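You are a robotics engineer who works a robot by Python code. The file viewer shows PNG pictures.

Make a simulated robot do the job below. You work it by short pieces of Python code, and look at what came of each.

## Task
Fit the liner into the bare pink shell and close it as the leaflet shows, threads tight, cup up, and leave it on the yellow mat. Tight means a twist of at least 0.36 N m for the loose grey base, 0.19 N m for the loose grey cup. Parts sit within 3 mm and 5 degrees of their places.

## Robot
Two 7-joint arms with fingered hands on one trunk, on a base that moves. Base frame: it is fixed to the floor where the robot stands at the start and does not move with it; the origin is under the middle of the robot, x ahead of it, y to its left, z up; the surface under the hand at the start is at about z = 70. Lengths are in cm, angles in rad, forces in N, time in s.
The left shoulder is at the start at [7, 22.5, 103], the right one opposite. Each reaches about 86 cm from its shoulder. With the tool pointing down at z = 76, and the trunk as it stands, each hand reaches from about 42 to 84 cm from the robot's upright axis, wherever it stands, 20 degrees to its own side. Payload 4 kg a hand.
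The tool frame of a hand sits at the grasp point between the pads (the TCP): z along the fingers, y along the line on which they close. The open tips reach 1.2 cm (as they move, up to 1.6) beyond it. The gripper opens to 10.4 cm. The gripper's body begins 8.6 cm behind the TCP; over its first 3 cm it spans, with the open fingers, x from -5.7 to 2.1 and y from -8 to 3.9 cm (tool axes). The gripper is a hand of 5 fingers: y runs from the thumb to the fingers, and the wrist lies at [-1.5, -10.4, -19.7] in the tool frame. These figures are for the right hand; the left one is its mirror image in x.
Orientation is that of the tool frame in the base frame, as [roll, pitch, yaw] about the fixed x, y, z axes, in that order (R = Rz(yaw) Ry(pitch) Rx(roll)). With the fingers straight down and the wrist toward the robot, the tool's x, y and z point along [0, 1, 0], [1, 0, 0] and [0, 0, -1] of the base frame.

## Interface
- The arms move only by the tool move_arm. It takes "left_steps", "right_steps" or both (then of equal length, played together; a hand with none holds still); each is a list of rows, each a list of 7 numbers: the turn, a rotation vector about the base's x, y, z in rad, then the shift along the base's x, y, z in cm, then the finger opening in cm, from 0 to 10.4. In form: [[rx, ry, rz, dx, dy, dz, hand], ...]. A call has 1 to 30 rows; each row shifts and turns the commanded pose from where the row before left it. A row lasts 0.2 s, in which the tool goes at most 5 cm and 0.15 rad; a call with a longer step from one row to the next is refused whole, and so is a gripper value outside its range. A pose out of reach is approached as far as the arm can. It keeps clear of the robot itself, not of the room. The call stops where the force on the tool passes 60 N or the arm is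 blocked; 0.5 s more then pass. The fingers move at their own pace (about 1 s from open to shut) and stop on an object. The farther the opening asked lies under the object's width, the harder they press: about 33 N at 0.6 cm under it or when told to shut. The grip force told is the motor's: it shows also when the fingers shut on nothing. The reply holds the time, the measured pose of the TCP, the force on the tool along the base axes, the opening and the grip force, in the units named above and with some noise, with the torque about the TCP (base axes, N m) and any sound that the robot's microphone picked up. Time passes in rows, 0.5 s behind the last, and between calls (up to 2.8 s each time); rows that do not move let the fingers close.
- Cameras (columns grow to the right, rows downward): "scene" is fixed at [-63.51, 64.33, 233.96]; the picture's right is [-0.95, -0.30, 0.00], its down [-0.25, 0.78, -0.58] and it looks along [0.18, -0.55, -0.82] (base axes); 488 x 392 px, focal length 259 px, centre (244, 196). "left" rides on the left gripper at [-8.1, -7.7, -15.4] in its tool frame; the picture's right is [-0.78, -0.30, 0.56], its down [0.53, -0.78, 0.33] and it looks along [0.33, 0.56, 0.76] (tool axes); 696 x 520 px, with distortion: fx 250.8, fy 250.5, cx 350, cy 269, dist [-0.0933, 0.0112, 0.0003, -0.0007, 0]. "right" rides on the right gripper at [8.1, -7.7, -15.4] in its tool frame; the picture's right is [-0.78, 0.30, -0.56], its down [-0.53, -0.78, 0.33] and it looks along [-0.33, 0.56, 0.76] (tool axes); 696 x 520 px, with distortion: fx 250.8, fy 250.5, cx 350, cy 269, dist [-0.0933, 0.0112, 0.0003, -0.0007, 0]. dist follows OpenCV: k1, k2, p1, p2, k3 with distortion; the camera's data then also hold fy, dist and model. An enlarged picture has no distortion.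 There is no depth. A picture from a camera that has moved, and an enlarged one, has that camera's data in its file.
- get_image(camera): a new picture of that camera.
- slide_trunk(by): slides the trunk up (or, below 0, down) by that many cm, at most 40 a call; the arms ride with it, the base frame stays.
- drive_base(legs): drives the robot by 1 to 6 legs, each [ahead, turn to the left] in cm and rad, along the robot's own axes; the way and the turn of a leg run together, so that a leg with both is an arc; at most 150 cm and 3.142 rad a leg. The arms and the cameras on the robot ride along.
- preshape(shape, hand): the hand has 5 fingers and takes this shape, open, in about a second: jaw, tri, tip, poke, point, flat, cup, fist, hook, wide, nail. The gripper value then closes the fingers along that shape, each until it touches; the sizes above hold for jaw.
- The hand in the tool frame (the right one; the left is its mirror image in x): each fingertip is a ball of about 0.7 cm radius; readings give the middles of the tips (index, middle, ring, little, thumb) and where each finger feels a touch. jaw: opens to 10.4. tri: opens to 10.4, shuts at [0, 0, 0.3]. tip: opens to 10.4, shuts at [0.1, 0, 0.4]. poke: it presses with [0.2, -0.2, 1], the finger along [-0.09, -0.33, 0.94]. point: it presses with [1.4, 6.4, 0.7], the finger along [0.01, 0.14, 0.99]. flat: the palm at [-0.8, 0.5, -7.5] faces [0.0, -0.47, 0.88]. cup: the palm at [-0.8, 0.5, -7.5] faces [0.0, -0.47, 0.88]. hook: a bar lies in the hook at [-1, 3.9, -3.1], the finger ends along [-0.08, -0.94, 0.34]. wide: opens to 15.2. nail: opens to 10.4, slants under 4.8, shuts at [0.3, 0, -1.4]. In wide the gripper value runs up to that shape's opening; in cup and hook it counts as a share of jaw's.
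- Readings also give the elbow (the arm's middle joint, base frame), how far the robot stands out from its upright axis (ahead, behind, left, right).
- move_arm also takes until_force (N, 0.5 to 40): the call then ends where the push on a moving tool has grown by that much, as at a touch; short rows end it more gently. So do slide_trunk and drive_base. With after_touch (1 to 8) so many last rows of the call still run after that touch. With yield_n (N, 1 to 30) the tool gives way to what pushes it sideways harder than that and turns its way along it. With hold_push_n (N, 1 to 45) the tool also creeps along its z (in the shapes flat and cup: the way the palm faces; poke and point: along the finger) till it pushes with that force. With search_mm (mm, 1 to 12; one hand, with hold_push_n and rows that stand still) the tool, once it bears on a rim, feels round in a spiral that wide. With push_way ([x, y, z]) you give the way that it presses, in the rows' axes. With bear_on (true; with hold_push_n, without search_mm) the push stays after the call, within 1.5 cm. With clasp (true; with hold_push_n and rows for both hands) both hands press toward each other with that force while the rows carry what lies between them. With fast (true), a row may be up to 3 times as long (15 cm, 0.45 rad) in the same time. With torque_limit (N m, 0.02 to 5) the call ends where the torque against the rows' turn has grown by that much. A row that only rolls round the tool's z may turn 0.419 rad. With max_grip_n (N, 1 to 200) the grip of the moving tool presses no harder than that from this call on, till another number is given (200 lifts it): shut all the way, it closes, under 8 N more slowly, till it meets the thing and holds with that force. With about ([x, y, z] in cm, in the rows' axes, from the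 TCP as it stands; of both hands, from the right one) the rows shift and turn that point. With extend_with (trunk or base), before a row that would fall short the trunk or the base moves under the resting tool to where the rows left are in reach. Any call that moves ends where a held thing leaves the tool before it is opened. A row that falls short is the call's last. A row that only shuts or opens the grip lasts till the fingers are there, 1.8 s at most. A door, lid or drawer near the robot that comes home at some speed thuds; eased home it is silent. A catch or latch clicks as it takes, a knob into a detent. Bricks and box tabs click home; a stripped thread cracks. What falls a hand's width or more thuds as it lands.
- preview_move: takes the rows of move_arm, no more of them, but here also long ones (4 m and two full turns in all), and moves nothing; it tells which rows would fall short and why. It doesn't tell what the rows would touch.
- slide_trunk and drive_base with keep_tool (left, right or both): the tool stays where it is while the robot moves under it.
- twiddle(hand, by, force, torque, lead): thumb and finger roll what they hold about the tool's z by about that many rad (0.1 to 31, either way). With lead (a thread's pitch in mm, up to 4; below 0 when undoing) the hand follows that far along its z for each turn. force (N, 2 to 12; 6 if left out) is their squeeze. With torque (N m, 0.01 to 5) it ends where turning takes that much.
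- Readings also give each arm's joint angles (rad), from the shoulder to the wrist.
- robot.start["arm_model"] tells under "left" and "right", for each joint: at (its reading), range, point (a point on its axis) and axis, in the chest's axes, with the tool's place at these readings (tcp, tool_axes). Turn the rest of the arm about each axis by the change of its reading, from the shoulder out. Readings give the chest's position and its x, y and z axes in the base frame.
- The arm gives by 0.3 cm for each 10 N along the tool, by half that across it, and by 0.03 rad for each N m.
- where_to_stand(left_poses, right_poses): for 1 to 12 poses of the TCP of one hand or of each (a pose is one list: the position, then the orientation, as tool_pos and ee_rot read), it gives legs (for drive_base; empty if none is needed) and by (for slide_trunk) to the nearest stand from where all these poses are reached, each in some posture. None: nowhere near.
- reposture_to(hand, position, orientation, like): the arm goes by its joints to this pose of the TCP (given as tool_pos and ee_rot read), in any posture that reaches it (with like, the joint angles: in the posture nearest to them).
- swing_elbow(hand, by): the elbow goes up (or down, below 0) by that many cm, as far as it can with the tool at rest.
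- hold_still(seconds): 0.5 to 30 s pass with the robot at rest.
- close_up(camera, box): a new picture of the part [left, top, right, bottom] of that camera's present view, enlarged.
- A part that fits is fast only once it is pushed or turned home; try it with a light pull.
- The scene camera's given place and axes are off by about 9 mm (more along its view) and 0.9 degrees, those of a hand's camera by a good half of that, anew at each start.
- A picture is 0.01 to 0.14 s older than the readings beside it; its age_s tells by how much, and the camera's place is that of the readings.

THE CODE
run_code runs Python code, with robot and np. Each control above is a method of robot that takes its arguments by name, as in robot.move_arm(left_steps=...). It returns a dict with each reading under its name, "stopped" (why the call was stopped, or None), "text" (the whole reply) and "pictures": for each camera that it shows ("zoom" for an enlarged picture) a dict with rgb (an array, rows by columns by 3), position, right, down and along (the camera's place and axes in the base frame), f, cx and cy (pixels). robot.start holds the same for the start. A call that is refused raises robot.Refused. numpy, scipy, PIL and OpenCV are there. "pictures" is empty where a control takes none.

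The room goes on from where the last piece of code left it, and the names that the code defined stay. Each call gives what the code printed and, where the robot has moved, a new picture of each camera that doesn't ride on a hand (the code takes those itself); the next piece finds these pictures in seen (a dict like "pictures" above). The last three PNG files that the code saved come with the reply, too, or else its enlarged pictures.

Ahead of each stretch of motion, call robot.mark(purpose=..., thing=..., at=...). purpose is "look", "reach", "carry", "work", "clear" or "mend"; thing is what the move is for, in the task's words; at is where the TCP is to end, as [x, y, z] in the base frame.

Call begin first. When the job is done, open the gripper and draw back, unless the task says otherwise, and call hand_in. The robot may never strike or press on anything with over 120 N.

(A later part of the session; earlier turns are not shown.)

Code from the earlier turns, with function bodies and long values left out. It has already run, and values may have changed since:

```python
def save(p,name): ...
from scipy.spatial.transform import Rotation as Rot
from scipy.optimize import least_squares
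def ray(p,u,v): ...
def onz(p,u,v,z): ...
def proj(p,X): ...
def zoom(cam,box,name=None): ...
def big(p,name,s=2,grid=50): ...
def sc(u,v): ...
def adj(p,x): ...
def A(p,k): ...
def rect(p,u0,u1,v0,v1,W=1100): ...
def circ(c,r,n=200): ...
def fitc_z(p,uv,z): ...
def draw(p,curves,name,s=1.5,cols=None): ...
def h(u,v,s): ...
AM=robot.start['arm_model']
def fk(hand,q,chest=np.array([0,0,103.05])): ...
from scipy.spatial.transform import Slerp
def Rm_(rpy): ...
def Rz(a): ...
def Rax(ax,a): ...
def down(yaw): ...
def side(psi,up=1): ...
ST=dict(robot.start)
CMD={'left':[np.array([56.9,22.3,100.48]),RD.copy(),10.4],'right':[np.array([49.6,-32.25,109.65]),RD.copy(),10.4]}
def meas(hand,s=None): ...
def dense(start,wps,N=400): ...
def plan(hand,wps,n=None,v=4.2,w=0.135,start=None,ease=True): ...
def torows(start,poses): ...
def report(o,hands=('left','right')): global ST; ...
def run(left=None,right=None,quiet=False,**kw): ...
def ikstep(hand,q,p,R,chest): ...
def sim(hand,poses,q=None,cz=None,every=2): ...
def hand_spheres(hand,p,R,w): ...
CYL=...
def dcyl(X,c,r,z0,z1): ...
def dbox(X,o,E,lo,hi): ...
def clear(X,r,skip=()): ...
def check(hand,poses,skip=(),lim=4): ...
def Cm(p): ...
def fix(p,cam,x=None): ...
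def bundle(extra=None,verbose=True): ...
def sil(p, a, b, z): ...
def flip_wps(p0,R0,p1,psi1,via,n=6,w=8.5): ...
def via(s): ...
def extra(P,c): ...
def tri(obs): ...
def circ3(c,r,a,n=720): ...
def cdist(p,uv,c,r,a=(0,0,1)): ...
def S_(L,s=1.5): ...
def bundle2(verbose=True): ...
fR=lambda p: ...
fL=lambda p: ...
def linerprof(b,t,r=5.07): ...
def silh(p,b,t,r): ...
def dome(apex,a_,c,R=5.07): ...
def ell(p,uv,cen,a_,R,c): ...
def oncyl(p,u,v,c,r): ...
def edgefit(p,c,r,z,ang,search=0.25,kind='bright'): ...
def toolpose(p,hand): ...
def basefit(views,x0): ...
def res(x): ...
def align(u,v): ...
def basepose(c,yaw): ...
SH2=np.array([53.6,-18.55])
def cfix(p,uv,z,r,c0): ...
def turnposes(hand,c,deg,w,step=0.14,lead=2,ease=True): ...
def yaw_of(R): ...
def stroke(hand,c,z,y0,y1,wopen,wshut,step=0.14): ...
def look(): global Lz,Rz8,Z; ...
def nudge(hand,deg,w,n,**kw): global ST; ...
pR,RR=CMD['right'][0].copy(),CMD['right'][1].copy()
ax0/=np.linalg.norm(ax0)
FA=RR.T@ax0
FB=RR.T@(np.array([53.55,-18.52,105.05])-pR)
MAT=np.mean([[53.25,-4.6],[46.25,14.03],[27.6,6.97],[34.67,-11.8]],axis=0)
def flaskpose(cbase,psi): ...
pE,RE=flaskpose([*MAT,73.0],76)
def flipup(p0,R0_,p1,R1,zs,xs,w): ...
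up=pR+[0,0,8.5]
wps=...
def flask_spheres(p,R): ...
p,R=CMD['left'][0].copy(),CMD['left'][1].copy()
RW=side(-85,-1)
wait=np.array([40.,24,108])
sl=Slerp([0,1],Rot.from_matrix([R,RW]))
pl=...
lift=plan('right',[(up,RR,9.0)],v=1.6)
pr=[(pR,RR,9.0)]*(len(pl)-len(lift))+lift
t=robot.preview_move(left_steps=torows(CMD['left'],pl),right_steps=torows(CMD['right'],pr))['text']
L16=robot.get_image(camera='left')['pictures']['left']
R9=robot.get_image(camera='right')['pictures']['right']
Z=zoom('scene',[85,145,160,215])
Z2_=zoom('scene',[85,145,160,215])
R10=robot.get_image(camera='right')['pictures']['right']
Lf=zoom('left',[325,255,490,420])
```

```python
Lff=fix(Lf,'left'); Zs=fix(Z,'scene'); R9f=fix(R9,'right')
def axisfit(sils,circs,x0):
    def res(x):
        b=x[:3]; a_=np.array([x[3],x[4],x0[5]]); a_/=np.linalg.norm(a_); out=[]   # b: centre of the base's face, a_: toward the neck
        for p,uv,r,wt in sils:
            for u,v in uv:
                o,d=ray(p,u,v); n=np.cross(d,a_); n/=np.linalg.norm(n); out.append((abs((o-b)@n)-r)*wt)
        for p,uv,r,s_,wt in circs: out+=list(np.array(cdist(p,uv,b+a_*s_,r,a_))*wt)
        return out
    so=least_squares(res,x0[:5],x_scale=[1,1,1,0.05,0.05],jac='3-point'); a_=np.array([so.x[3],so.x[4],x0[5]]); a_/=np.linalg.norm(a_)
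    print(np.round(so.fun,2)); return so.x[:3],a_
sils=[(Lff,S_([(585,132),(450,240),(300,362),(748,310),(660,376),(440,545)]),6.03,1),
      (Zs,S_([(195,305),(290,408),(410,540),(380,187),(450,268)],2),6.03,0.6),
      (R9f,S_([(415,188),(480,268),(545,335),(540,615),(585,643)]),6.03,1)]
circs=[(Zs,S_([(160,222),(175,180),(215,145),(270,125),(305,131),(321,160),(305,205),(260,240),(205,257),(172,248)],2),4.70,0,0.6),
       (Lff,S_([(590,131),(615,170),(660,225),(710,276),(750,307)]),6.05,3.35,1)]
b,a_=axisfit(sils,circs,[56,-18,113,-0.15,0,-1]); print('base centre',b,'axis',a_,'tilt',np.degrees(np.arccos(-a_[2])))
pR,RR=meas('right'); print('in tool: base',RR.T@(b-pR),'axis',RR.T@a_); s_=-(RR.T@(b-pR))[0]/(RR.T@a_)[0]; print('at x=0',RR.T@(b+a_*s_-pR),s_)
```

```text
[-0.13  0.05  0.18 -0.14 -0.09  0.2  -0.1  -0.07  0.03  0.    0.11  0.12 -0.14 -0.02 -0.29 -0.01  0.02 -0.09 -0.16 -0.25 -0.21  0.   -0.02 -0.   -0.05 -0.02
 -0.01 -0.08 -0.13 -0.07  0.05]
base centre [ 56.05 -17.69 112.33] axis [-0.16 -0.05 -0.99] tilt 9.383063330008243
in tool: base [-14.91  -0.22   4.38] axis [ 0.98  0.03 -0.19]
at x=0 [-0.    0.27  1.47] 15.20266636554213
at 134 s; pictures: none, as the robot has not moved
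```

```python
FB=RR.T@(b-pR); FA=RR.T@a_      # base centre and neck-ward axis in the right tool frame
CMD['right'][0]=np.array([52.5,-19.15,97.35]); CMD['right'][1]=RR.copy()
C0=np.array([45.,-5,96.5]); SC=19.6; SL=24.0
Rr=side(65,-1)@align(FA,np.array([1.,0,0])); pr0=C0-Rr@(FB+FA*SC); print('R',pr0)
RLi=side(-85,1); cL=C0+[0,0,-(SL-SC)]; pl0=cL-RLi@np.array([0,0.55,0.3]); print('L',pl0)
pr=plan('right',[(CMD['right'][0]+[-1,2,2.6],Slerp([0,1],Rot.from_matrix([RR,Rr]))(0.15).as_matrix(),9.0),(pr0,Rr,9.0)],v=1.8,w=0.085); print(len(pr))
preL=pl0-RLi[:,2]*8
p,R=CMD['left'][0].copy(),CMD['left'][1].copy()
wps=[(p+(preL-p)*s_+[0,0,3*np.sin(np.pi*s_)],R@Rax([0,0,1],180*s_),15.2) for s_ in np.arange(1,7)/6]
pl=plan('left',wps,w=0.147); print(len(pl),np.abs(pl[-1][1]-RLi).max())
check('left',pl); qL=sim('left',pl,every=4); check('right',[(p_,R_,12.1) for p_,R_,w_ in pr]); qR=sim('right',pr,every=4)
qL=sim('left',plan('left',[(pl0,RLi,12)],start=pl[-1]),q=qL,every=9)
def flipboth(C0,C1,P,axis_deg,dhead,n=24,lift=1.0):
    k=np.ones(n); k[:2]=[0.4,0.8]; k[-2:]=[0.7,0.35]; out={hd:[] for hd in P}
    for u in np.cumsum(k)/k.sum():
        Q=Rz(dhead*u)@Rax([np.cos(np.radians(axis_deg)),np.sin(np.radians(axis_deg)),0],180*u)
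        C=C0+(C1-C0)*np.array([u,u,u**4])+[0,0,lift*np.sin(np.pi*u)]
        for hd,(p_,R_,w_) in P.items(): out[hd].append((C+Q@(p_-C0),Q@R_,w_))
    return out
C1=np.r_[MAT,70.2+SC+2.5]
F=flipboth(C0,C1,{'left':(pl0,RLi,9.0),'right':(pr0,Rr,9.0)},80,0,n=25)
print('flip'); sim('left',F['left'],q=qL,every=3); sim('right',F['right'],q=qR,every=3)
check('left',[(p_,R_,12.1) for p_,R_,w_ in F['left']]); check('right',[(p_,R_,12.1) for p_,R_,w_ in F['right']])
def flask_spheres(p,R):
    b=p+R@FB; a_=R@FA; S=[]
    e1=np.cross(a_,[0.3,0.5,0.8]); e1/=np.linalg.norm(e1); e2=np.cross(a_,e1)
    for s_,r in[(0,5.5),(0.6,6.1),(7,6.1),(14,6.1),(21,6.6),(28,6.3),(31,4.3),(34.6,3.2)]:
        for t_ in np.linspace(0,2*np.pi,16,endpoint=False): S.append(b+a_*s_+r*(np.cos(t_)*e1+np.sin(t_)*e2))
    return np.array(S),np.zeros(len(S))
for nm,ps in(('carry',pr),('flip',F['right'])): print(nm,[{k:round(float(v),1) for k,v in clear(*flask_spheres(p_,R_)).items() if v<6} for p_,R_,w_ in ps[::2]])
print(robot.preview_move(left_steps=torows(CMD['left'],pl),right_steps=torows(CMD['right'],pr+[pr[-1]]*(len(pl)-len(pr))))['text'])
```

```text
R [ 44.64  -6.42 100.62]
L [45.52 -4.65 92.1 ]
12
24 4.996003610813204e-16
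left 24 rows; clearance {}
0 tcp [ 40.1   23.58 107.88] q [-0.65  1.01  0.43  2.21  2.63 -0.5  -0.04] elb [ -1.76  50.91 105.51] wr [ 28.09  42.33 105.73] e 0.000
4 tcp [ 40.93  20.02 106.64] q [-0.3   0.64  0.19  2.08  2.54 -0.75 -0.57] elb [ 1.07 42.62 94.45] wr [31.5  38.99 99.48] e 0.000
8 tcp [ 41.79  16.32 104.85] q [-0.07  0.37  0.12  1.85  2.5  -1.14 -1.08] elb [ 6.78 34.73 89.29] wr [37.35 35.73 94.67] e 0.000
12 tcp [ 42.66  12.62 102.22] q [ 0.14  0.24  0.06  1.6   2.44 -1.53 -1.57] elb [13.28 30.35 88.51] wr [44.05 32.54 92.14] e 0.000
16 tcp [43.52  8.92 98.66] q [ 0.31  0.18 -0.02  1.39  2.29 -1.85 -2.1 ] elb [18.8  28.49 89.71] wr [49.78 29.26 91.81] e 0.000
20 tcp [44.38  5.21 94.44] q [ 0.43  0.2  -0.18  1.29  2.06 -1.97 -2.71] elb [22.18 28.71 91.31] wr [53.06 25.77 92.91] e 0.000
23 tcp [44.82  3.32 92.1 ] q [ 0.44  0.17 -0.2   1.29  1.87 -1.98 -3.  ] elb [22.77 27.75 91.43] wr [53.5  23.87 93.6 ] e 0.000
right 12 rows; clearance {}
0 tcp [ 52.3  -18.74  98.01] q [-0.01  0.86 -0.23  1.96 -0.84  0.55  0.08] elb [  8.61 -47.27  98.18] wr [ 37.24 -35.23  99.15] e 0.000
4 tcp [ 49.77 -14.09 100.31] q [ 0.11  0.82 -0.29  1.91 -0.78  0.83  0.05] elb [ 11.5  -46.26  97.48] wr [ 40.01 -34.22 100.17] e 0.000
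8 tcp [ 46.5   -8.96 100.6 ] q [ 0.27  0.72 -0.42  1.79 -0.74  1.14 -0.01] elb [ 15.58 -43.64  96.1 ] wr [ 43.84 -31.12  99.16] e 0.000
11 tcp [ 44.64  -6.42 100.62] q [ 0.35  0.66 -0.49  1.72 -0.73  1.29 -0.03] elb [ 17.86 -41.89  95.56] wr [ 45.8  -28.68  98.66] e 0.000
0 tcp [45.17 -0.67 92.1 ] q [ 0.45  0.07 -0.18  1.27  1.77 -1.97 -2.99] elb [23.22 24.44 91.27] wr [53.85 19.89 93.6 ] e 0.000
1 tcp [45.52 -4.65 92.1 ] q [ 0.47 -0.03 -0.18  1.24  1.68 -1.95 -3.  ] elb [23.68 21.25 91.5 ] wr [54.2 15.9 93.6] e 0.000
flip
0 tcp [45.21 -4.51 92.14] q [ 0.46 -0.02 -0.18  1.24  1.71 -1.94 -2.95] elb [23.46 21.53 91.36] wr [53.96 16.04 93.37] e 0.000
3 tcp [43.04 -3.48 92.73] q [ 0.39 -0.02 -0.15  1.31  1.83 -1.92 -2.55] elb [21.22 21.64 90.18] wr [51.89 17.05 92.01] e 0.000
6 tcp [40.94 -2.42 93.94] q [ 0.29 -0.04 -0.08  1.42  1.89 -1.87 -2.1 ] elb [18.24 20.92 88.96] wr [49.09 18.23 91.24] e 0.000
9 tcp [39.31 -1.44 95.5 ] q [ 0.19 -0.06 -0.02  1.55  1.92 -1.77 -1.66] elb [15.19 20.34 88.05] wr [46.07 19.45 91.27] e 0.000
12 tcp [38.33 -0.58 97.07] q [ 0.11 -0.06  0.    1.68  1.92 -1.63 -1.24] elb [12.47 20.51 87.46] wr [43.2  20.65 91.99] e 0.000
15 tcp [38.05  0.16 98.26] q [ 0.04 -0.03  0.    1.79  1.87 -1.48 -0.81] elb [10.39 21.56 87.13] wr [40.86 21.75 93.15] e 0.000
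18 tcp [38.43  0.78 98.68] q [ 0.01  0.02 -0.01  1.87  1.78 -1.36 -0.38] elb [ 9.16 23.24 87.02] wr [39.33 22.71 94.38] e 0.000
21 tcp [39.3   1.32 97.98] q [-0.    0.09 -0.04  1.91  1.68 -1.29  0.05] elb [ 8.82 25.32 87.11] wr [38.76 23.5  95.17] e 0.000
24 tcp [40.07  1.65 96.7 ] q [ 0.    0.13 -0.06  1.9   1.61 -1.28  0.34] elb [ 9.04 26.73 87.28] wr [38.94 23.94 95.2 ] e 0.000
0 tcp [ 44.78  -6.36 100.68] q [ 0.35  0.65 -0.5   1.72 -0.71  1.28  0.01] elb [ 17.88 -41.83  95.51] wr [ 45.83 -28.59  98.44] e 0.000
3 tcp [ 45.73  -5.88 100.71] q [ 0.34  0.64 -0.53  1.69 -0.58  1.19  0.27] elb [ 17.72 -41.48  95.17] wr [ 45.62 -27.91  96.82] e 0.000
6 tcp [ 46.48  -5.32 100.06] q [ 0.32  0.64 -0.56  1.7  -0.46  1.06  0.53] elb [ 17.03 -41.41  94.83] wr [ 44.57 -27.03  95.02] e 0.000
9 tcp [46.76 -4.68 98.77] q [ 0.28  0.66 -0.61  1.72 -0.34  0.89  0.78] elb [ 15.95 -41.7   94.65] wr [ 42.73 -26.02  93.4 ] e 0.000
12 tcp [46.41 -3.93 96.96] q [ 0.24  0.68 -0.66  1.77 -0.23  0.7   1.01] elb [ 14.74 -42.34  94.74] wr [ 40.33 -24.91  92.13] e 0.000
15 tcp [45.41 -3.06 94.79] q [ 0.21  0.72 -0.73  1.84 -0.12  0.5   1.23] elb [ 13.73 -43.2   95.14] wr [ 37.64 -23.74  91.28] e 0.000
18 tcp [43.82 -2.09 92.42] q [ 0.2   0.76 -0.82  1.9   0.01  0.31  1.45] elb [ 13.19 -44.13  95.8 ] wr [ 35.   -22.59  90.8 ] e 0.000
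21 tcp [41.8  -1.05 89.93] q [ 0.22  0.8  -0.93  1.95  0.15  0.14  1.65] elb [ 13.33 -44.95  96.6 ] wr [ 32.76 -21.5   90.46] e 0.000
24 tcp [40.29 -0.31 88.18] q [ 0.25  0.82 -1.02  1.97  0.27  0.05  1.79] elb [ 13.92 -45.38  97.19] wr [ 31.6  -20.83  90.15] e 0.000
left 25 rows; clearance {}
right 25 rows; clearance {}
carry [{'nest': 1.4}, {'nest': 3.4}, {'nest': 3.8}, {'nest': 4.2}, {'nest': 5.0}, {}]
flip [{}, {}, {}, {}, {}, {}, {}, {}, {}, {'nest': 4.8}, {'nest': 5.2, 'table': 4.3}, {'table': 3.0}, {'table': 2.7}]
every row is in reach
left fingertips at the last pose, as now bent (base frame): [[36.6, 4.0, 91.4], [36.6, 3.8, 93.1], [36.6, 4.2, 94.8], [37.1, 6.2, 96.5], [53.2, 5.5, 92.1]]
right fingertips at the last pose, as now bent (base frame): [[38.5, -3.6, 99.8], [38.7, -3.6, 101.5], [38.6, -4.2, 103.1], [37.9, -6.4, 104.4], [50.1, -8.8, 100.8]]
at 134 s; pictures: scene
```

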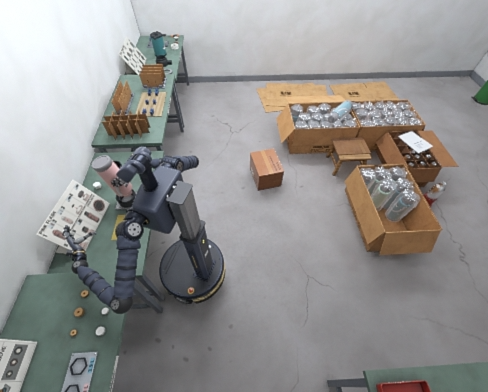

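```python
def arm_spheres(hand,q,cz):
    P=fk(hand,q,np.array([0,0,cz]))[2]; S=np.r_[np.linspace(P[1],P[3],8),np.linspace(P[3],P[5],8)]
    return S,np.r_[np.full(8,5.8),np.linspace(5.8,4.8,8)]
def simc(hand,poses,q,cz=120.0):
    best={};Q=[]
    for i,(p_,R_,w_) in enumerate(poses):
        q,e=ikstep(hand,q,p_,R_,np.array([0,0,cz])); Q.append(q)
        for k,v in clear(*arm_spheres(hand,q,cz)).items():
            if k not in best or v<best[k][0]: best[k]=(round(float(v),1),i)
    P=fk(hand,q,np.array([0,0,cz]))[2]
    print(hand,'end q',q,'elbow',P[3],'e %.3f'%e,'arm clearance',{k:v for k,v in best.items() if v[0]<9}); return q
def ik_elbow(hand,q0,p,R,ez,cz=120.):
    rg=np.array(AM[hand]['range'])
    def res(q):
        t,Rt_,P,Ax=fk(hand,q,np.array([0,0,cz])); return np.r_[t-p,30*Rot.from_matrix(R@Rt_.T).as_rotvec(),0.3*(P[3][2]-ez)]
    so=least_squares(res,np.clip(q0,rg[:,0]+1e-3,rg[:,1]-1e-3),bounds=(rg[:,0],rg[:,1])); return so.x,np.linalg.norm(so.fun)
preL=pl0-RLi[:,2]*7
qT,e=ik_elbow('left',[0.8,0.7,-1.0,1.3,-0.5,1.4,0],preL,RLi,105); print(qT,e,fk('left',qT,np.array([0,0,120.]))[2][3])
q0=np.array(ST['left_joint angles'])
for s_ in np.linspace(0,1,9):
    q=q0+(qT-q0)*s_; t,Rt_,P,Ax=fk('left',q,np.array([0,0,120.])); X,rr=hand_spheres('left',t,Rt_,15.2); Xa,ra=arm_spheres('left',q,120)
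    Fs=flask_spheres(*meas('right'))[0]
    print(t,'elb',P[3],{k:round(float(v),1) for k,v in clear(np.r_[X,Xa],np.r_[rr,ra]).items() if v<9},'flask %.1f'%(np.linalg.norm(X[:,None]-Fs[None],axis=2)-rr[:,None]).min())
q1=simc('left',plan('left',[(pl0,RLi,12)],start=[preL,RLi,15],n=5),qT)
q2=simc('left',F['left'],q1); sim('left',F['left'],q=q1,every=4)
q3=simc('left',[(F['left'][-1][0]-[0,0,2.5],F['left'][-1][1],9)],q2)
for cz in(116,112,108): q3=simc('left',[(F['left'][-1][0]-[0,0,2.5],F['left'][-1][1],9)],q3,cz)
```

```text
[ 1.    0.63 -1.47  1.29 -0.34  1.43 -0.36] 1.1056459485003006e-11 [ 30.51  40.24 105.  ]
[ 39.9   23.98 107.92] elb [ -1.9   51.55 106.94] {} flask 36.1
[ 46.78  27.29 101.06] elb [  0.32  50.44 103.62] {} flask 38.5
[52.6  29.48 96.83] elb [  3.48  49.19 100.8 ] {'hightable': 8.6} flask 38.0
[57.29 29.14 95.83] elb [ 7.44 47.83 98.75] {'hightable': 5.8, 'leaflet': 7.9} flask 38.0
[60.27 25.32 97.66] elb [11.98 46.37 97.68] {'hightable': 4.5, 'leaflet': 8.1} flask 34.6
[ 60.43  18.14 100.58] elb [16.85 44.86 97.74] {'hightable': 4.4, 'leaflet': 7.4} flask 26.9
[ 56.95   9.43 101.81] elb [21.76 43.31 98.99] {'hightable': 5.7} flask 16.7
[50.76  2.8  98.94] elb [ 26.41  41.77 101.44] {'hightable': 8.2} flask 13.7
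[44.91  2.32 92.1 ] elb [ 30.51  40.24 105.  ] {} flask 14.2
left end q [ 1.01  0.47 -1.48  1.23 -0.35  1.33 -0.32] elbow [ 32.69  35.75 103.99] e 0.000 arm clearance {}
left end q [ 1.21  0.91 -1.95  1.9   0.72  0.56  1.89] elbow [ 27.02  47.44 111.64] e 0.000 arm clearance {}
0 tcp [45.21 -4.51 92.14] q [ 1.    0.48 -1.48  1.24 -0.33  1.34 -0.29] elb [ 32.57  35.92 103.93] wr [53.97 16.03 93.36] e 0.000
4 tcp [42.3  -3.12 93.08] q [ 0.97  0.55 -1.53  1.34 -0.13  1.32  0.09] elb [ 31.12  38.07 103.63] wr [51.01 17.43 91.66] e 0.000
8 tcp [39.79 -1.76 94.96] q [ 0.95  0.65 -1.58  1.5   0.09  1.2   0.46] elb [ 29.31  40.99 104.1 ] wr [47.08 19.04 91.17] e 0.000
12 tcp [38.33 -0.58 97.07] q [ 0.96  0.76 -1.64  1.67  0.31  1.03  0.81] elb [ 27.59  43.87 105.45] wr [43.2  20.65 91.98] e 0.000
16 tcp [38.11  0.38 98.51] q [ 1.01  0.86 -1.71  1.82  0.5   0.84  1.16] elb [ 26.35  46.16 107.43] wr [40.25 22.09 93.57] e 0.000
20 tcp [38.97  1.15 98.36] q [ 1.1   0.91 -1.82  1.9   0.65  0.66  1.54] elb [ 26.11  47.44 109.73] wr [38.84 23.25 94.98] e 0.000
24 tcp [40.07  1.65 96.7 ] q [ 1.21  0.91 -1.95  1.9   0.72  0.56  1.89] elb [ 27.02  47.44 111.64] wr [38.94 23.94 95.2 ] e 0.000
left end q [ 1.16  0.88 -1.96  1.84  0.71  0.6   1.86] elbow [ 27.3   46.72 110.32] e 0.000 arm clearance {}
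left end q [ 1.24  0.93 -1.95  1.94  0.72  0.54  1.91] elbow [ 26.84  47.83 108.43] e 0.000 arm clearance {}
left end q [ 1.33  0.97 -1.94  2.02  0.73  0.48  1.96] elbow [ 26.35  48.74 106.52] e 0.000 arm clearance {}
left end q [ 1.43  1.01 -1.94  2.1   0.74  0.42  2.04] elbow [ 25.85  49.45 104.63] e 0.000 arm clearance {'hightable': (8.1, 0)}
at 134 s; pictures: none, as the robot has not moved
```

```python
preL=pl0-RLi[:,2]*8+[0,0,3.5]
qT,e=ik_elbow('left',qT,preL,RLi,108); print(qT,e)
for s_ in np.linspace(0,1,9):
    q=q0+(qT-q0)*s_; t,Rt_,P,Ax=fk('left',q,np.array([0,0,120.])); X,rr=hand_spheres('left',t,Rt_,15.2); Xa,ra=arm_spheres('left',q,120)
    print(t,{k:round(float(v),1) for k,v in clear(np.r_[X,Xa],np.r_[rr,ra]).items() if v<9},end=' | ')
robot.mark(purpose='reach',thing='flask',at=list(map(float,pl0)))
rpy=Rot.from_matrix(RLi).as_euler('xyz'); print(rpy,np.abs(Rm_(rpy)-RLi).max())
o=robot.reposture_to(hand='left',position=list(map(float,preL)),orientation=list(map(float,rpy)),like=list(map(float,qT)))
CMD['left']=[preL.copy(),RLi.copy(),15.2]; report(o); print(ST['right_fingertips'])
R10=robot.get_image(camera='right')['pictures']['right']; big(R10,'b.png',1.5)
```

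```text
[ 1.1   0.69 -1.55  1.38 -0.25  1.4  -0.34] 4.6826585555644315e-11
[ 1.66 -1.57  0.  ] 1.1102230246251565e-16
t 138.2 stopped: None chest [0.08, -0.01, 120.0]
left pos [44.86  3.25 95.52] err [ 0.04 -0.07 -0.08] roterr [ 0.16 -0.01 -0.05] F [-0.3, 0.7, -0.5] T [-0.01, -0.03, 0.03] w 15.22 g 0.0
   q [1.07, 0.693, -1.496, 1.388, -0.29, 1.407, -0.316] elbow [30.33, 42.02, 107.24]
right pos [ 52.38 -19.16  97.28] err [-0.12 -0.01 -0.07] roterr [-0.09 -0.02 -0.  ] F [-0.7, 0.1, -7.4] T [-0.05, 0.08, -0.01] w 11.57 g 32.8
   q [-0.03, 0.86, -0.229, 1.965, -0.852, 0.527, 0.079] elbow [8.35, -47.09, 98.02]
   > right_touch: [[1.07, 6.39, -1.16], [-0.78, 6.08, 0.2], [-2.53, 5.8, 0.01], -, [0.3, -5.46, -1.39]]
[[0.79, 6.83, -0.4], [-0.91, 6.47, 0.14], [-2.5, 6.34, -0.15], [-4.27, 6.05, -2.13], [0.29, -5.99, 0.06]]
at 138 s; pictures: scene, b.png
```

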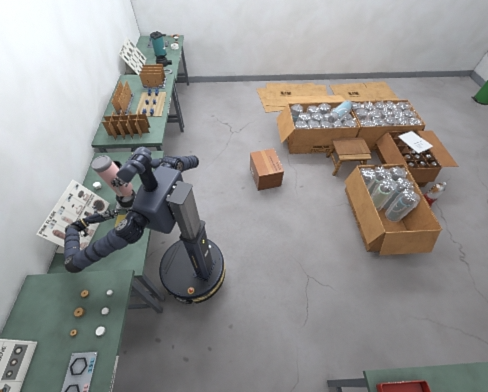

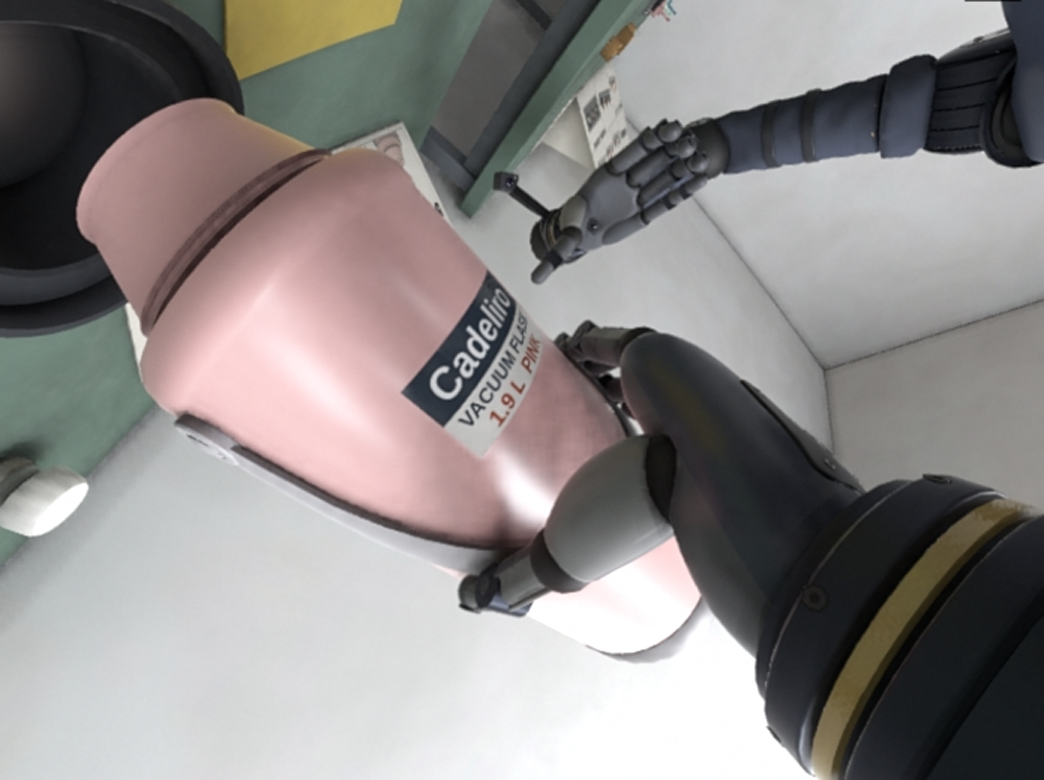

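```python
robot.mark(purpose='carry',thing='flask',at=[40.3,-0.3,85.7])
FA=Rax([0,1,0],1.2)@FA; FB=np.array([0,0.27,1.5])-FA*15.2; print(FA,FB)
Rr=side(65,-1)@align(FA,np.array([1.,0,0])); pr0=C0-Rr@(FB+FA*SC)
pr=plan('right',[(CMD['right'][0]+[-1,2,2.8],Slerp([0,1],Rot.from_matrix([RR,Rr]))(0.15).as_matrix(),9.0),(pr0,Rr,9.0)],v=1.9,w=0.09)
pl=plan('left',[(pl0-RLi[:,2]*4.5,RLi,15.2)],n=len(pr))
for l_,r_ in zip(pl,pr):
    X,rr=hand_spheres('left',*l_); b_=r_[0]+r_[1]@FB; a__=r_[1]@FA; e=X-b_; print('%.1f'%(np.linalg.norm(e-np.outer(e@a__,a__),axis=1)-6.05-rr).min(),end=' ')
o=run(left=pl,right=pr); print(ST['right_fingertips'])
L17=robot.get_image(camera='left')['pictures']['left']; big(L17,'a.png',1.5)
R11=robot.get_image(camera='right')['pictures']['right']; big(R11,'b.png',1.5)
Z=zoom('scene',[85,160,165,235]); big(Z,'c.png',2)
```

```text
[ 0.98  0.03 -0.21] [-14.85  -0.22   4.72]
14.9 14.0 12.4 10.8 9.2 7.7 6.3 5.1 4.1 3.4 2.7 2.1 t 141.0 stopped: None chest [0.07, 0.02, 120.0]
left pos [45.11 -0.28 92.11] err [-0.02 -0.11  0.01] roterr [ 0.07  0.08 -0.12] F [-0.3, -0.7, -0.1] T [-0.03, 0.01, 0.0] w 15.22 g 0.0
   q [1.021, 0.576, -1.504, 1.281, -0.319, 1.386, -0.36] elbow [31.74, 38.78, 104.94]
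right pos [ 44.65  -6.31 100.76] err [0.02 0.14 0.17] roterr [ 0.23 -0.02 -0.01] F [0.3, 0.6, -7.2] T [-0.11, 0.01, -0.01] w 11.56 g 32.8
   q [0.349, 0.651, -0.49, 1.723, -0.719, 1.292, -0.047] elbow [17.9, -41.63, 95.24]
   > right_touch: [[0.93, 6.34, -1.22], [-0.73, 6.1, 0.22], [-2.4, 5.7, -0.02], -, [0.3, -5.4, -1.37]]
   > left joints allow a turn about the tool's z of: [1.745, -6.283]
   > right joints allow a turn about the tool's z of: [5.585, -5.061]
[[0.79, 6.83, -0.4], [-0.94, 6.42, 0.08], [-2.5, 6.2, -0.04], [-4.27, 6.05, -2.13], [0.26, -5.92, 0.12]]
at 141 s; pictures: scene, a.png, b.png, c.png
```

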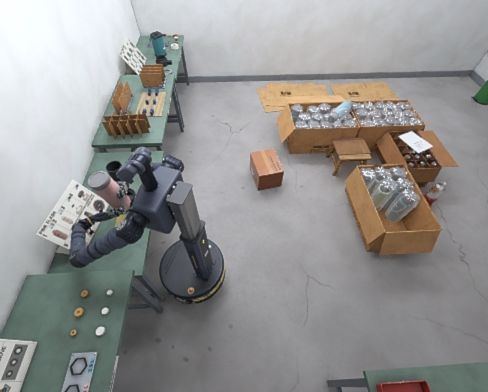

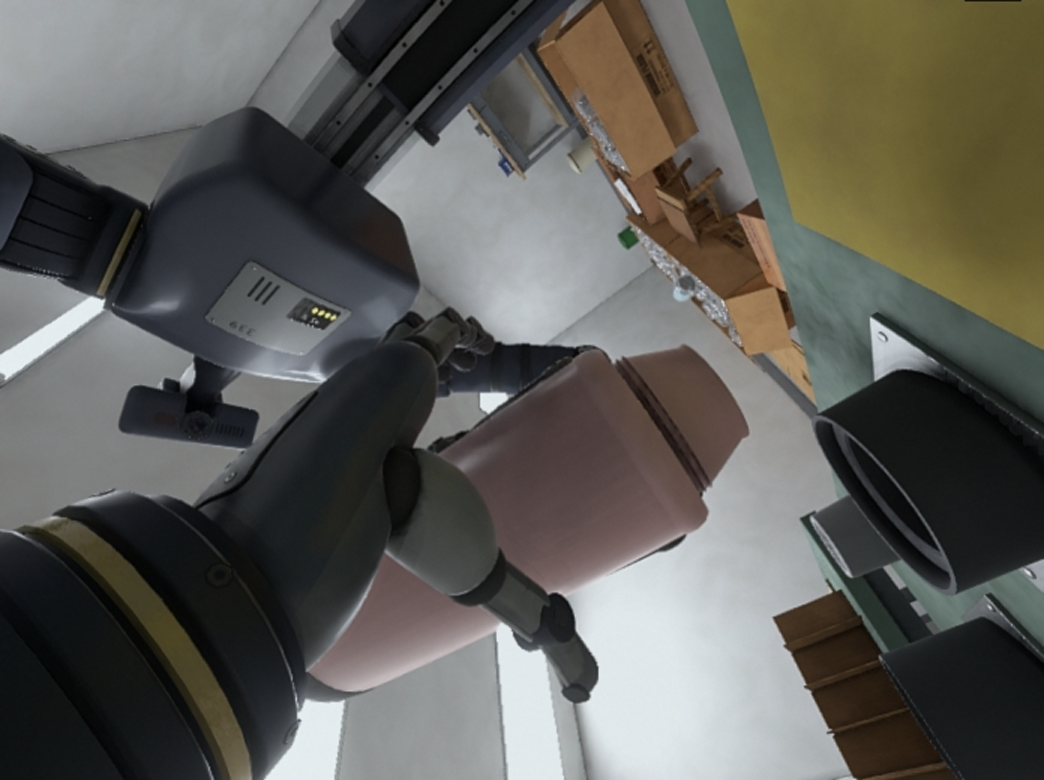

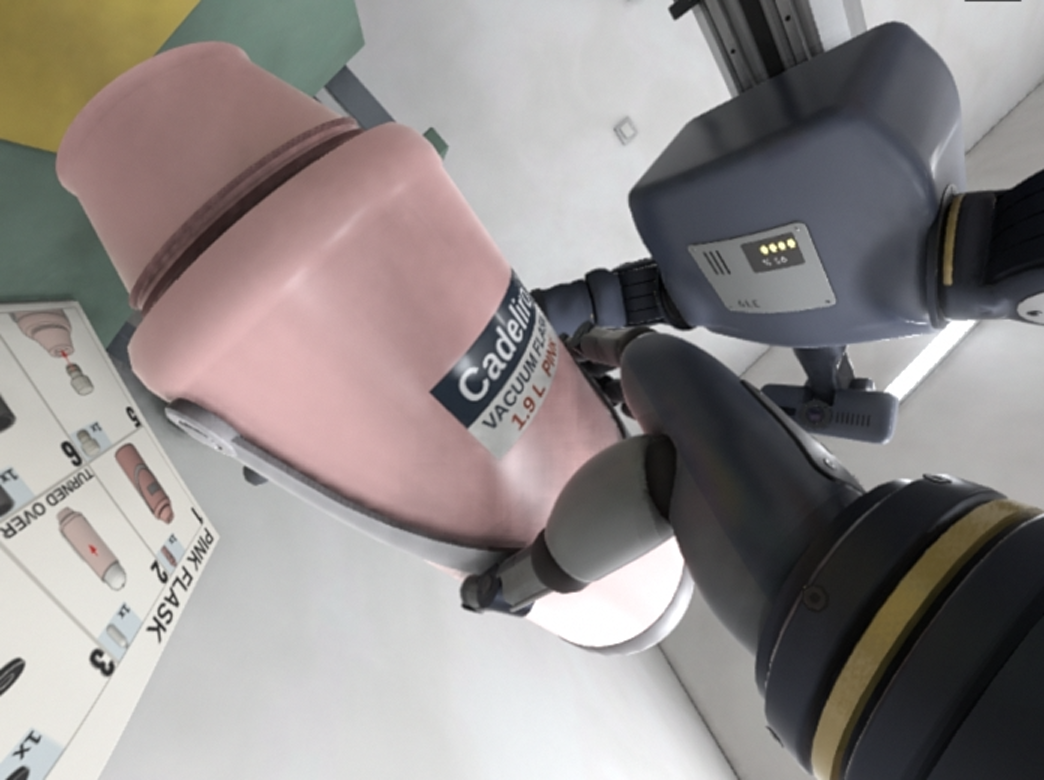

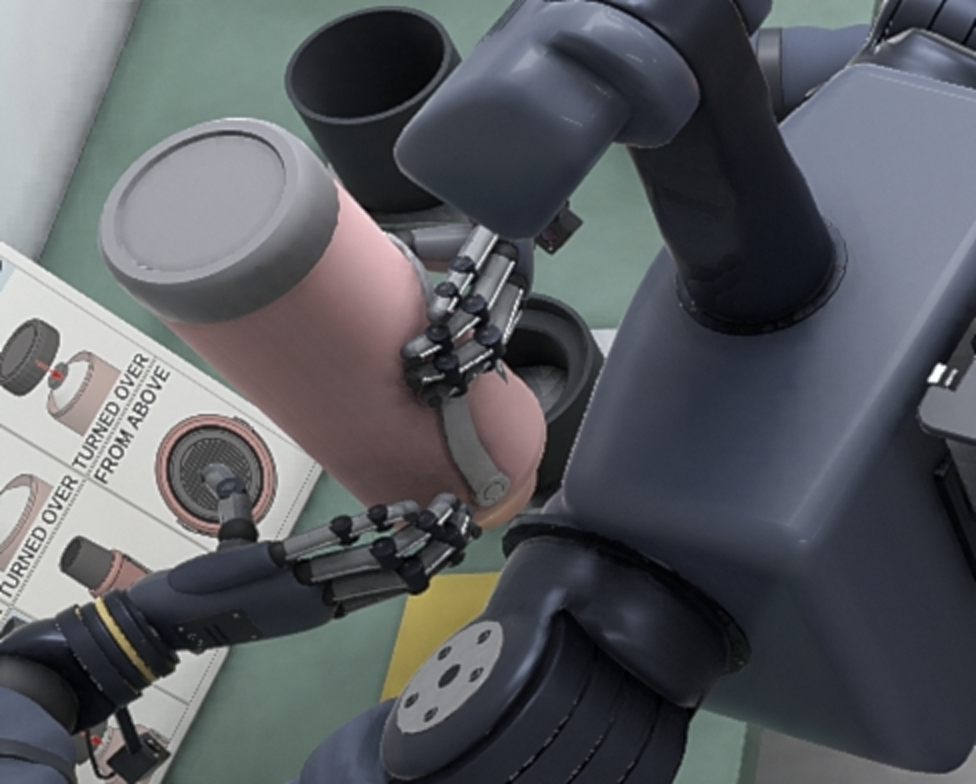

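```python
Lff=fix(L17,'left'); Zs=fix(Z,'scene'); Rf=fix(R11,'right')
sils=[(Lff,S_([(575,361),(510,403),(450,449),(655,554),(580,589),(495,633),(400,676)]),6.03,1),
      (Zs,S_([(175,322),(270,420),(355,504),(340,186),(383,234)],2),6.03,0.5),
      (Rf,S_([(447,167),(480,222),(512,270),(560,345),(535,612),(570,637)]),6.03,1)]
circs=[(Zs,S_([(115,222),(130,180),(170,147),(225,132),(268,140),(287,170),(272,215),(230,252),(170,271),(130,258)],2),4.70,0,0.5)]
b,a_=axisfit(sils,circs,[45,-4,116,0,0,-1]); print('base centre',b,'axis',a_,'tilt',np.degrees(np.arccos(-a_[2])))
def prof(p,uv):
    o,d=ray(p,*uv); n=np.cross(d,a_); n/=np.linalg.norm(n); M=np.c_[a_,-d,n]; s_=np.linalg.solve(M,o-b); return round(float(s_[0]),2),round(abs(float(s_[2])),2)
print([prof(Lff,sc(*q)) for q in[(686,346),(749,430),(622,357),(711,484),(613,363),(703,497),(598,351),(705,517),(585,355),(690,535)]])
pR,RR=meas('right'); print('in tool: base',RR.T@(b-pR),'axis',RR.T@a_); s_=-(RR.T@(b-pR))[0]/(RR.T@a_)[0]; print('at x=0',RR.T@(b+a_*s_-pR),s_)
```

```text
[ 0.    0.08 -0.23  0.02 -0.11  0.07  0.14 -0.21 -0.02  0.09 -0.05 -0.05  0.16  0.   -0.04 -0.17 -0.31  0.01 -0.01 -0.03  0.01  0.05 -0.04 -0.05  0.01  0.04
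 -0.03 -0.04]
base centre [ 45.63  -3.06 116.36] axis [-0.05 -0.11 -0.99] tilt 6.96104519833032
[(34.23, 3.18), (34.42, 2.76), (30.81, 4.68), (31.03, 4.23), (30.17, 4.68), (30.28, 4.62), (29.83, 5.77), (29.78, 5.58), (29.06, 6.0), (28.6, 6.02)]
in tool: base [-14.51   0.02   6.65] axis [ 0.94  0.03 -0.33]
at x=0 [-0.    0.42  1.53] 15.394703003847232
at 141 s; pictures: none, as the robot has not moved
```

```python
SL=25.0
RLi2=align(np.array([0,0,-1.]),a_)@RLi; pl0=b+a_*SL-RLi2@np.array([0,0.6,0.3]); print(pl0)
robot.mark(purpose='reach',thing='flask',at=list(map(float,pl0)))
pl=plan('left',[(pl0,RLi2,15.0)],n=5)+[(pl0,RLi2,9.0)]*4
X,rr=hand_spheres('left',pl0,RLi2,12.1); XR,rR=hand_spheres('right',pR,RR,12.1); print('L-R %.1f'%(np.linalg.norm(X[:,None]-XR[None],axis=2)-rr[:,None]-rR[None]).min())
o=run(left=pl,max_grip_n=30); report(o,['right']); print(ST['left_fingertips'],ST['right_fingertips'])
L18=robot.get_image(camera='left')['pictures']['left']; big(L18,'a.png',1.5)
R12=robot.get_image(camera='right')['pictures']['right']; big(R12,'b.png',1.5)
Z=zoom('scene',[85,160,165,235]); big(Z,'c.png',2)
```

```text
[45.01 -5.5  91.48]
L-R 2.2
t 143.9 stopped: stopped in row 8 (left hand): the held thing left the tool; the commanded pose is now the measured one chest [0.11, -0.09, 120.11]
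left pos [44.65 -5.42 91.34] err [-0.36  0.08 -0.14] roterr [-0.2  -0.47 -0.66] F [-4.7, 1.2, -0.8] T [-0.01, -0.08, -0.04] w 11.94 g 10.2
   q [0.955, 0.422, -1.487, 1.155, -0.267, 1.408, -0.433] elbow [32.17, 34.13, 102.63]
   > left_mean force: [-5.44, 2.71, -0.98]
   > left_touch: [[-0.71, 5.79, -0.91], [1.18, 5.84, -0.44], -, [4.16, 5.59, -1.92], [-0.05, -5.99, -0.15]]
   > right_mean force: [4.97, -1.95, -6.95]
   > right_touch: [[0.98, 6.37, -1.14], [-0.79, 5.85, 0.24], [-2.43, 5.65, -0.02], -, [0.15, -5.45, -1.4]]
   > left joints allow a turn about the tool's z of: [1.745, -6.283]
   > stopped in row 8 (left hand): the held thing left the tool; the commanded pose is now the measured one
t 143.9 stopped: stopped in row 8 (left hand): the held thing left the tool; the commanded pose is now the measured one chest [0.11, -0.09, 120.11]
right pos [ 45.05  -6.5  100.92] err [ 0.42 -0.05  0.33] roterr [-0.52 -1.13 -0.45] F [3.6, -1.2, -7.2] T [-0.23, -0.28, -0.04] w 11.54 g 32.9
   q [0.356, 0.653, -0.489, 1.717, -0.731, 1.292, -0.058] elbow [18.03, -41.98, 95.74]
   > left_mean force: [-5.44, 2.71, -0.98]
   > left_touch: [[-0.71, 5.79, -0.91], [1.18, 5.84, -0.44], -, [4.16, 5.59, -1.92], [-0.05, -5.99, -0.15]]
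   > right_mean force: [4.97, -1.95, -6.95]
   > right_touch: [[0.98, 6.37, -1.14], [-0.79, 5.85, 0.24], [-2.43, 5.65, -0.02], -, [0.15, -5.45, -1.4]]
   > left joints allow a turn about the tool's z of: [1.745, -6.283]
   > stopped in row 8 (left hand): the held thing left the tool; the commanded pose is now the measured one
[[-0.55, 6.39, -0.09], [1.08, 6.31, 0.16], [2.8, 6.62, -0.38], [4.3, 5.89, -2.08], [-0.03, -6.59, -0.24]] [[0.86, 6.84, -0.32], [-0.94, 6.42, 0.08], [-2.58, 6.09, -0.04], [-4.27, 6.05, -2.13], [-0.05, -5.9, 0.13]]
at 144 s; pictures: scene, a.png, b.png, c.png
```

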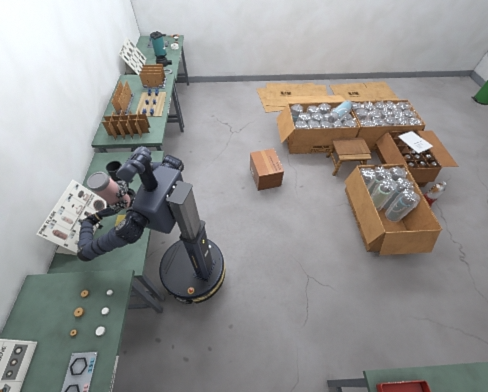

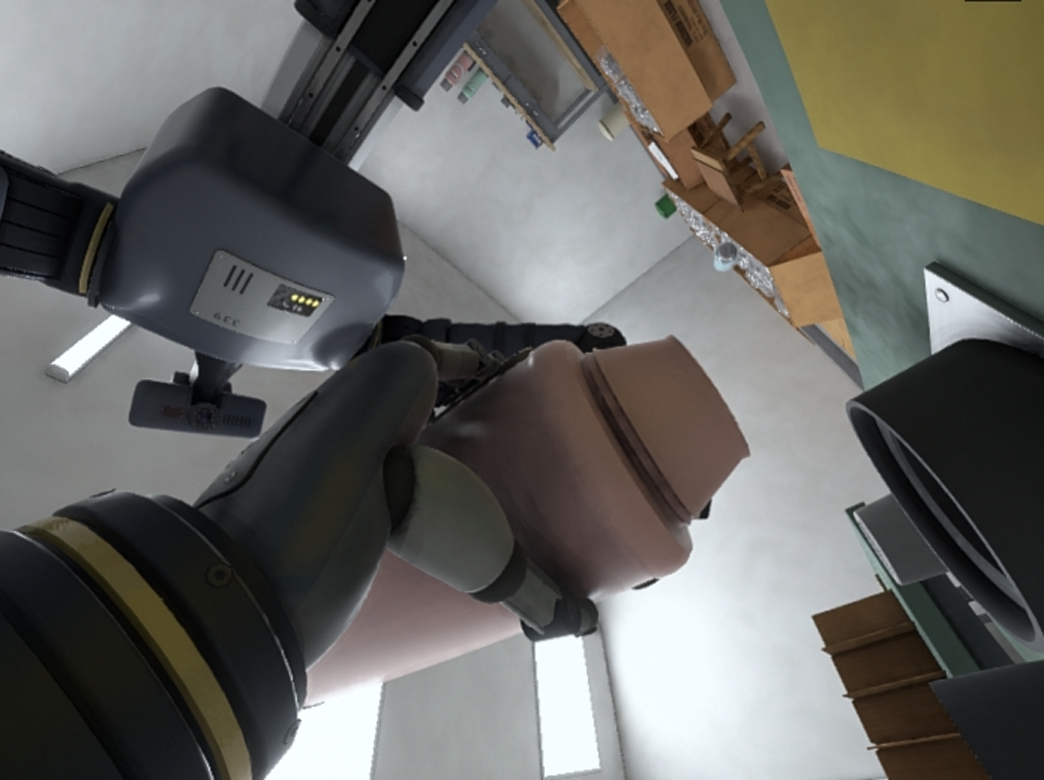

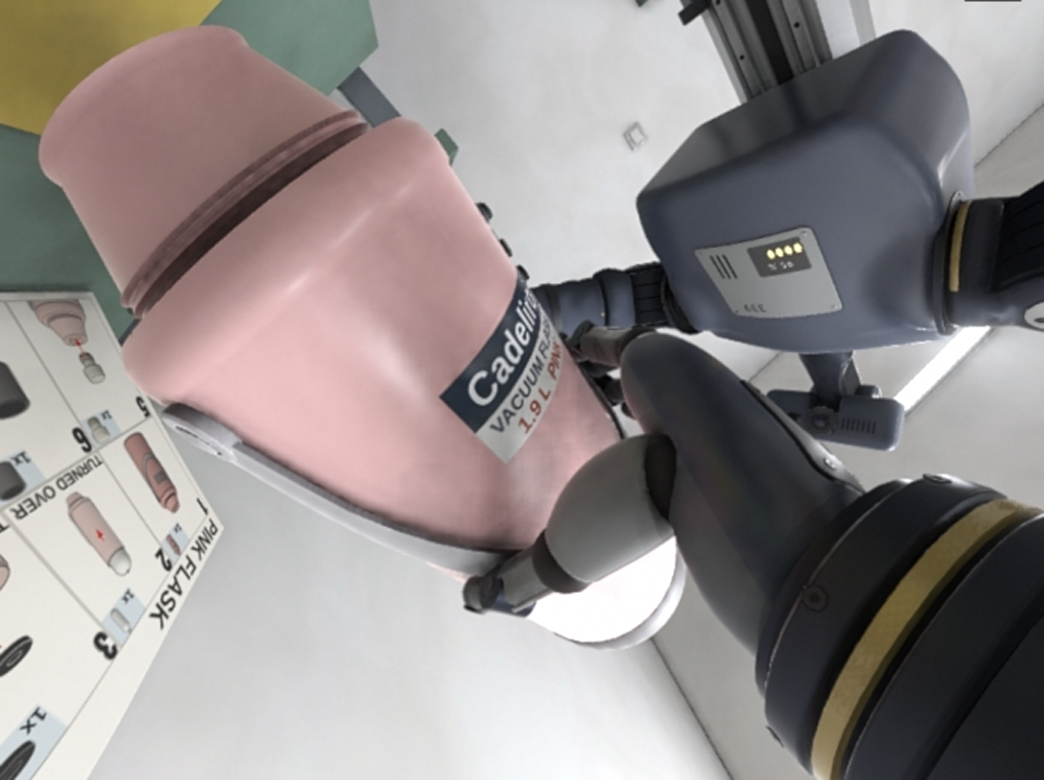

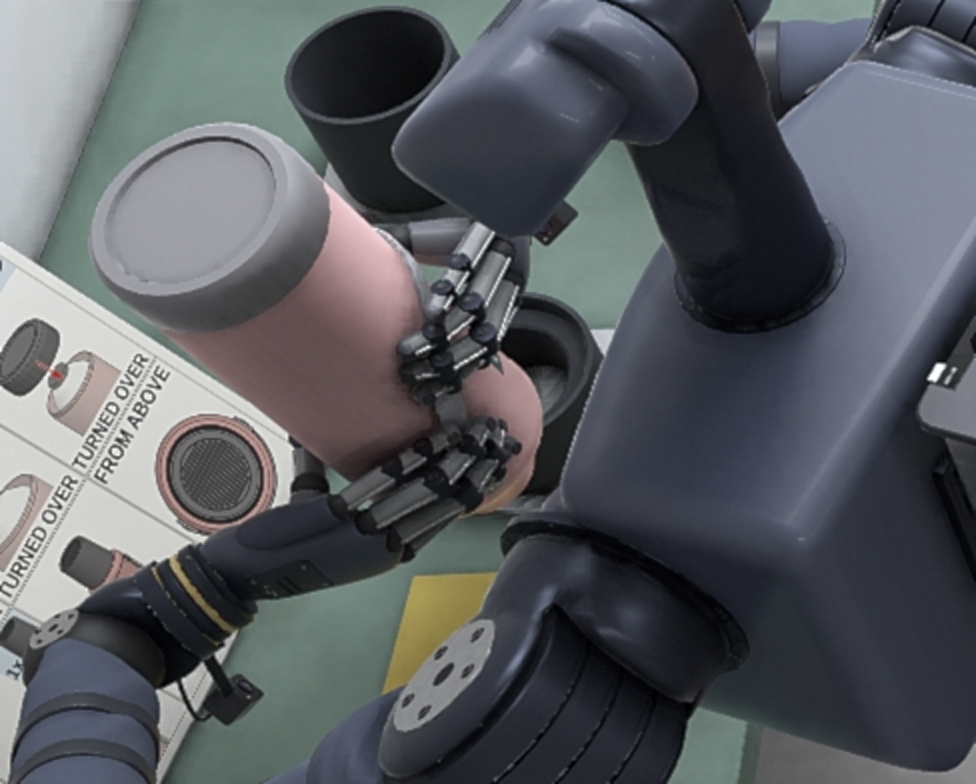

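```python
p,R=CMD['left'][0].copy(),CMD['left'][1].copy()
p2=p+[-0.15,0,0]
o=run(left=[(p2,R,9.0)]*4,max_grip_n=30); report(o,['right']); print(ST['left_fingertips'],ST['right_fingertips'])
L18=robot.get_image(camera='left')['pictures']['left']; big(L18,'a.png',1.5)
R12=robot.get_image(camera='right')['pictures']['right']; big(R12,'b.png',1.5)
Z=zoom('scene',[85,160,165,235]); big(Z,'c.png',2)
```

```text
t 145.6 stopped: None chest [0.11, -0.08, 120.11]
left pos [44.48 -5.52 91.27] err [-0.02 -0.1  -0.07] roterr [0.2  0.35 0.32] F [-3.5, 2.7, 0.6] T [-0.01, 0.08, 0.11] w 11.1 g 23.8
   q [0.951, 0.428, -1.487, 1.164, -0.265, 1.398, -0.428] elbow [32.17, 34.31, 102.4]
   > left_mean force: [-3.89, 2.02, -0.02]
   > left_touch: [[-0.64, 5.66, -0.87], [1.22, 5.78, -0.2], [2.75, 5.87, -0.24], [4.31, 5.44, -1.9], [-0.06, -6.0, -0.05]]
   > right_mean force: [4.12, -2.78, -6.03]
   > right_touch: [[0.92, 6.36, -1.17], [-0.91, 5.9, 0.14], [-2.51, 5.57, 0.1], -, [0.27, -5.44, -1.38]]
   > left joints allow a turn about the tool's z of: [1.571, -6.283]
t 145.6 stopped: None chest [0.11, -0.08, 120.11]
right pos [ 45.1   -6.53 100.94] err [ 0.47 -0.08  0.35] roterr [-0.72 -1.54 -0.67] F [4.7, -2.9, -5.9] T [-0.32, -0.5, -0.15] w 11.54 g 32.6
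   q [0.356, 0.656, -0.487, 1.721, -0.735, 1.286, -0.059] elbow [18.11, -42.05, 95.73]
   > left_mean force: [-3.89, 2.02, -0.02]
   > left_touch: [[-0.64, 5.66, -0.87], [1.22, 5.78, -0.2], [2.75, 5.87, -0.24], [4.31, 5.44, -1.9], [-0.06, -6.0, -0.05]]
   > right_mean force: [4.12, -2.78, -6.03]
   > right_touch: [[0.92, 6.36, -1.17], [-0.91, 5.9, 0.14], [-2.51, 5.57, 0.1], -, [0.27, -5.44, -1.38]]
   > left joints allow a turn about the tool's z of: [1.571, -6.283]
[[-0.61, 6.37, -0.06], [1.05, 6.15, 0.23], [2.77, 6.54, -0.32], [4.25, 5.9, -2.0], [-0.13, -6.4, -0.14]] [[0.74, 6.79, -0.26], [-0.91, 6.31, 0.09], [-2.62, 6.16, -0.13], [-4.27, 6.05, -2.13], [0.22, -5.96, 0.14]]
at 146 s; pictures: scene, a.png, b.png, c.png
```

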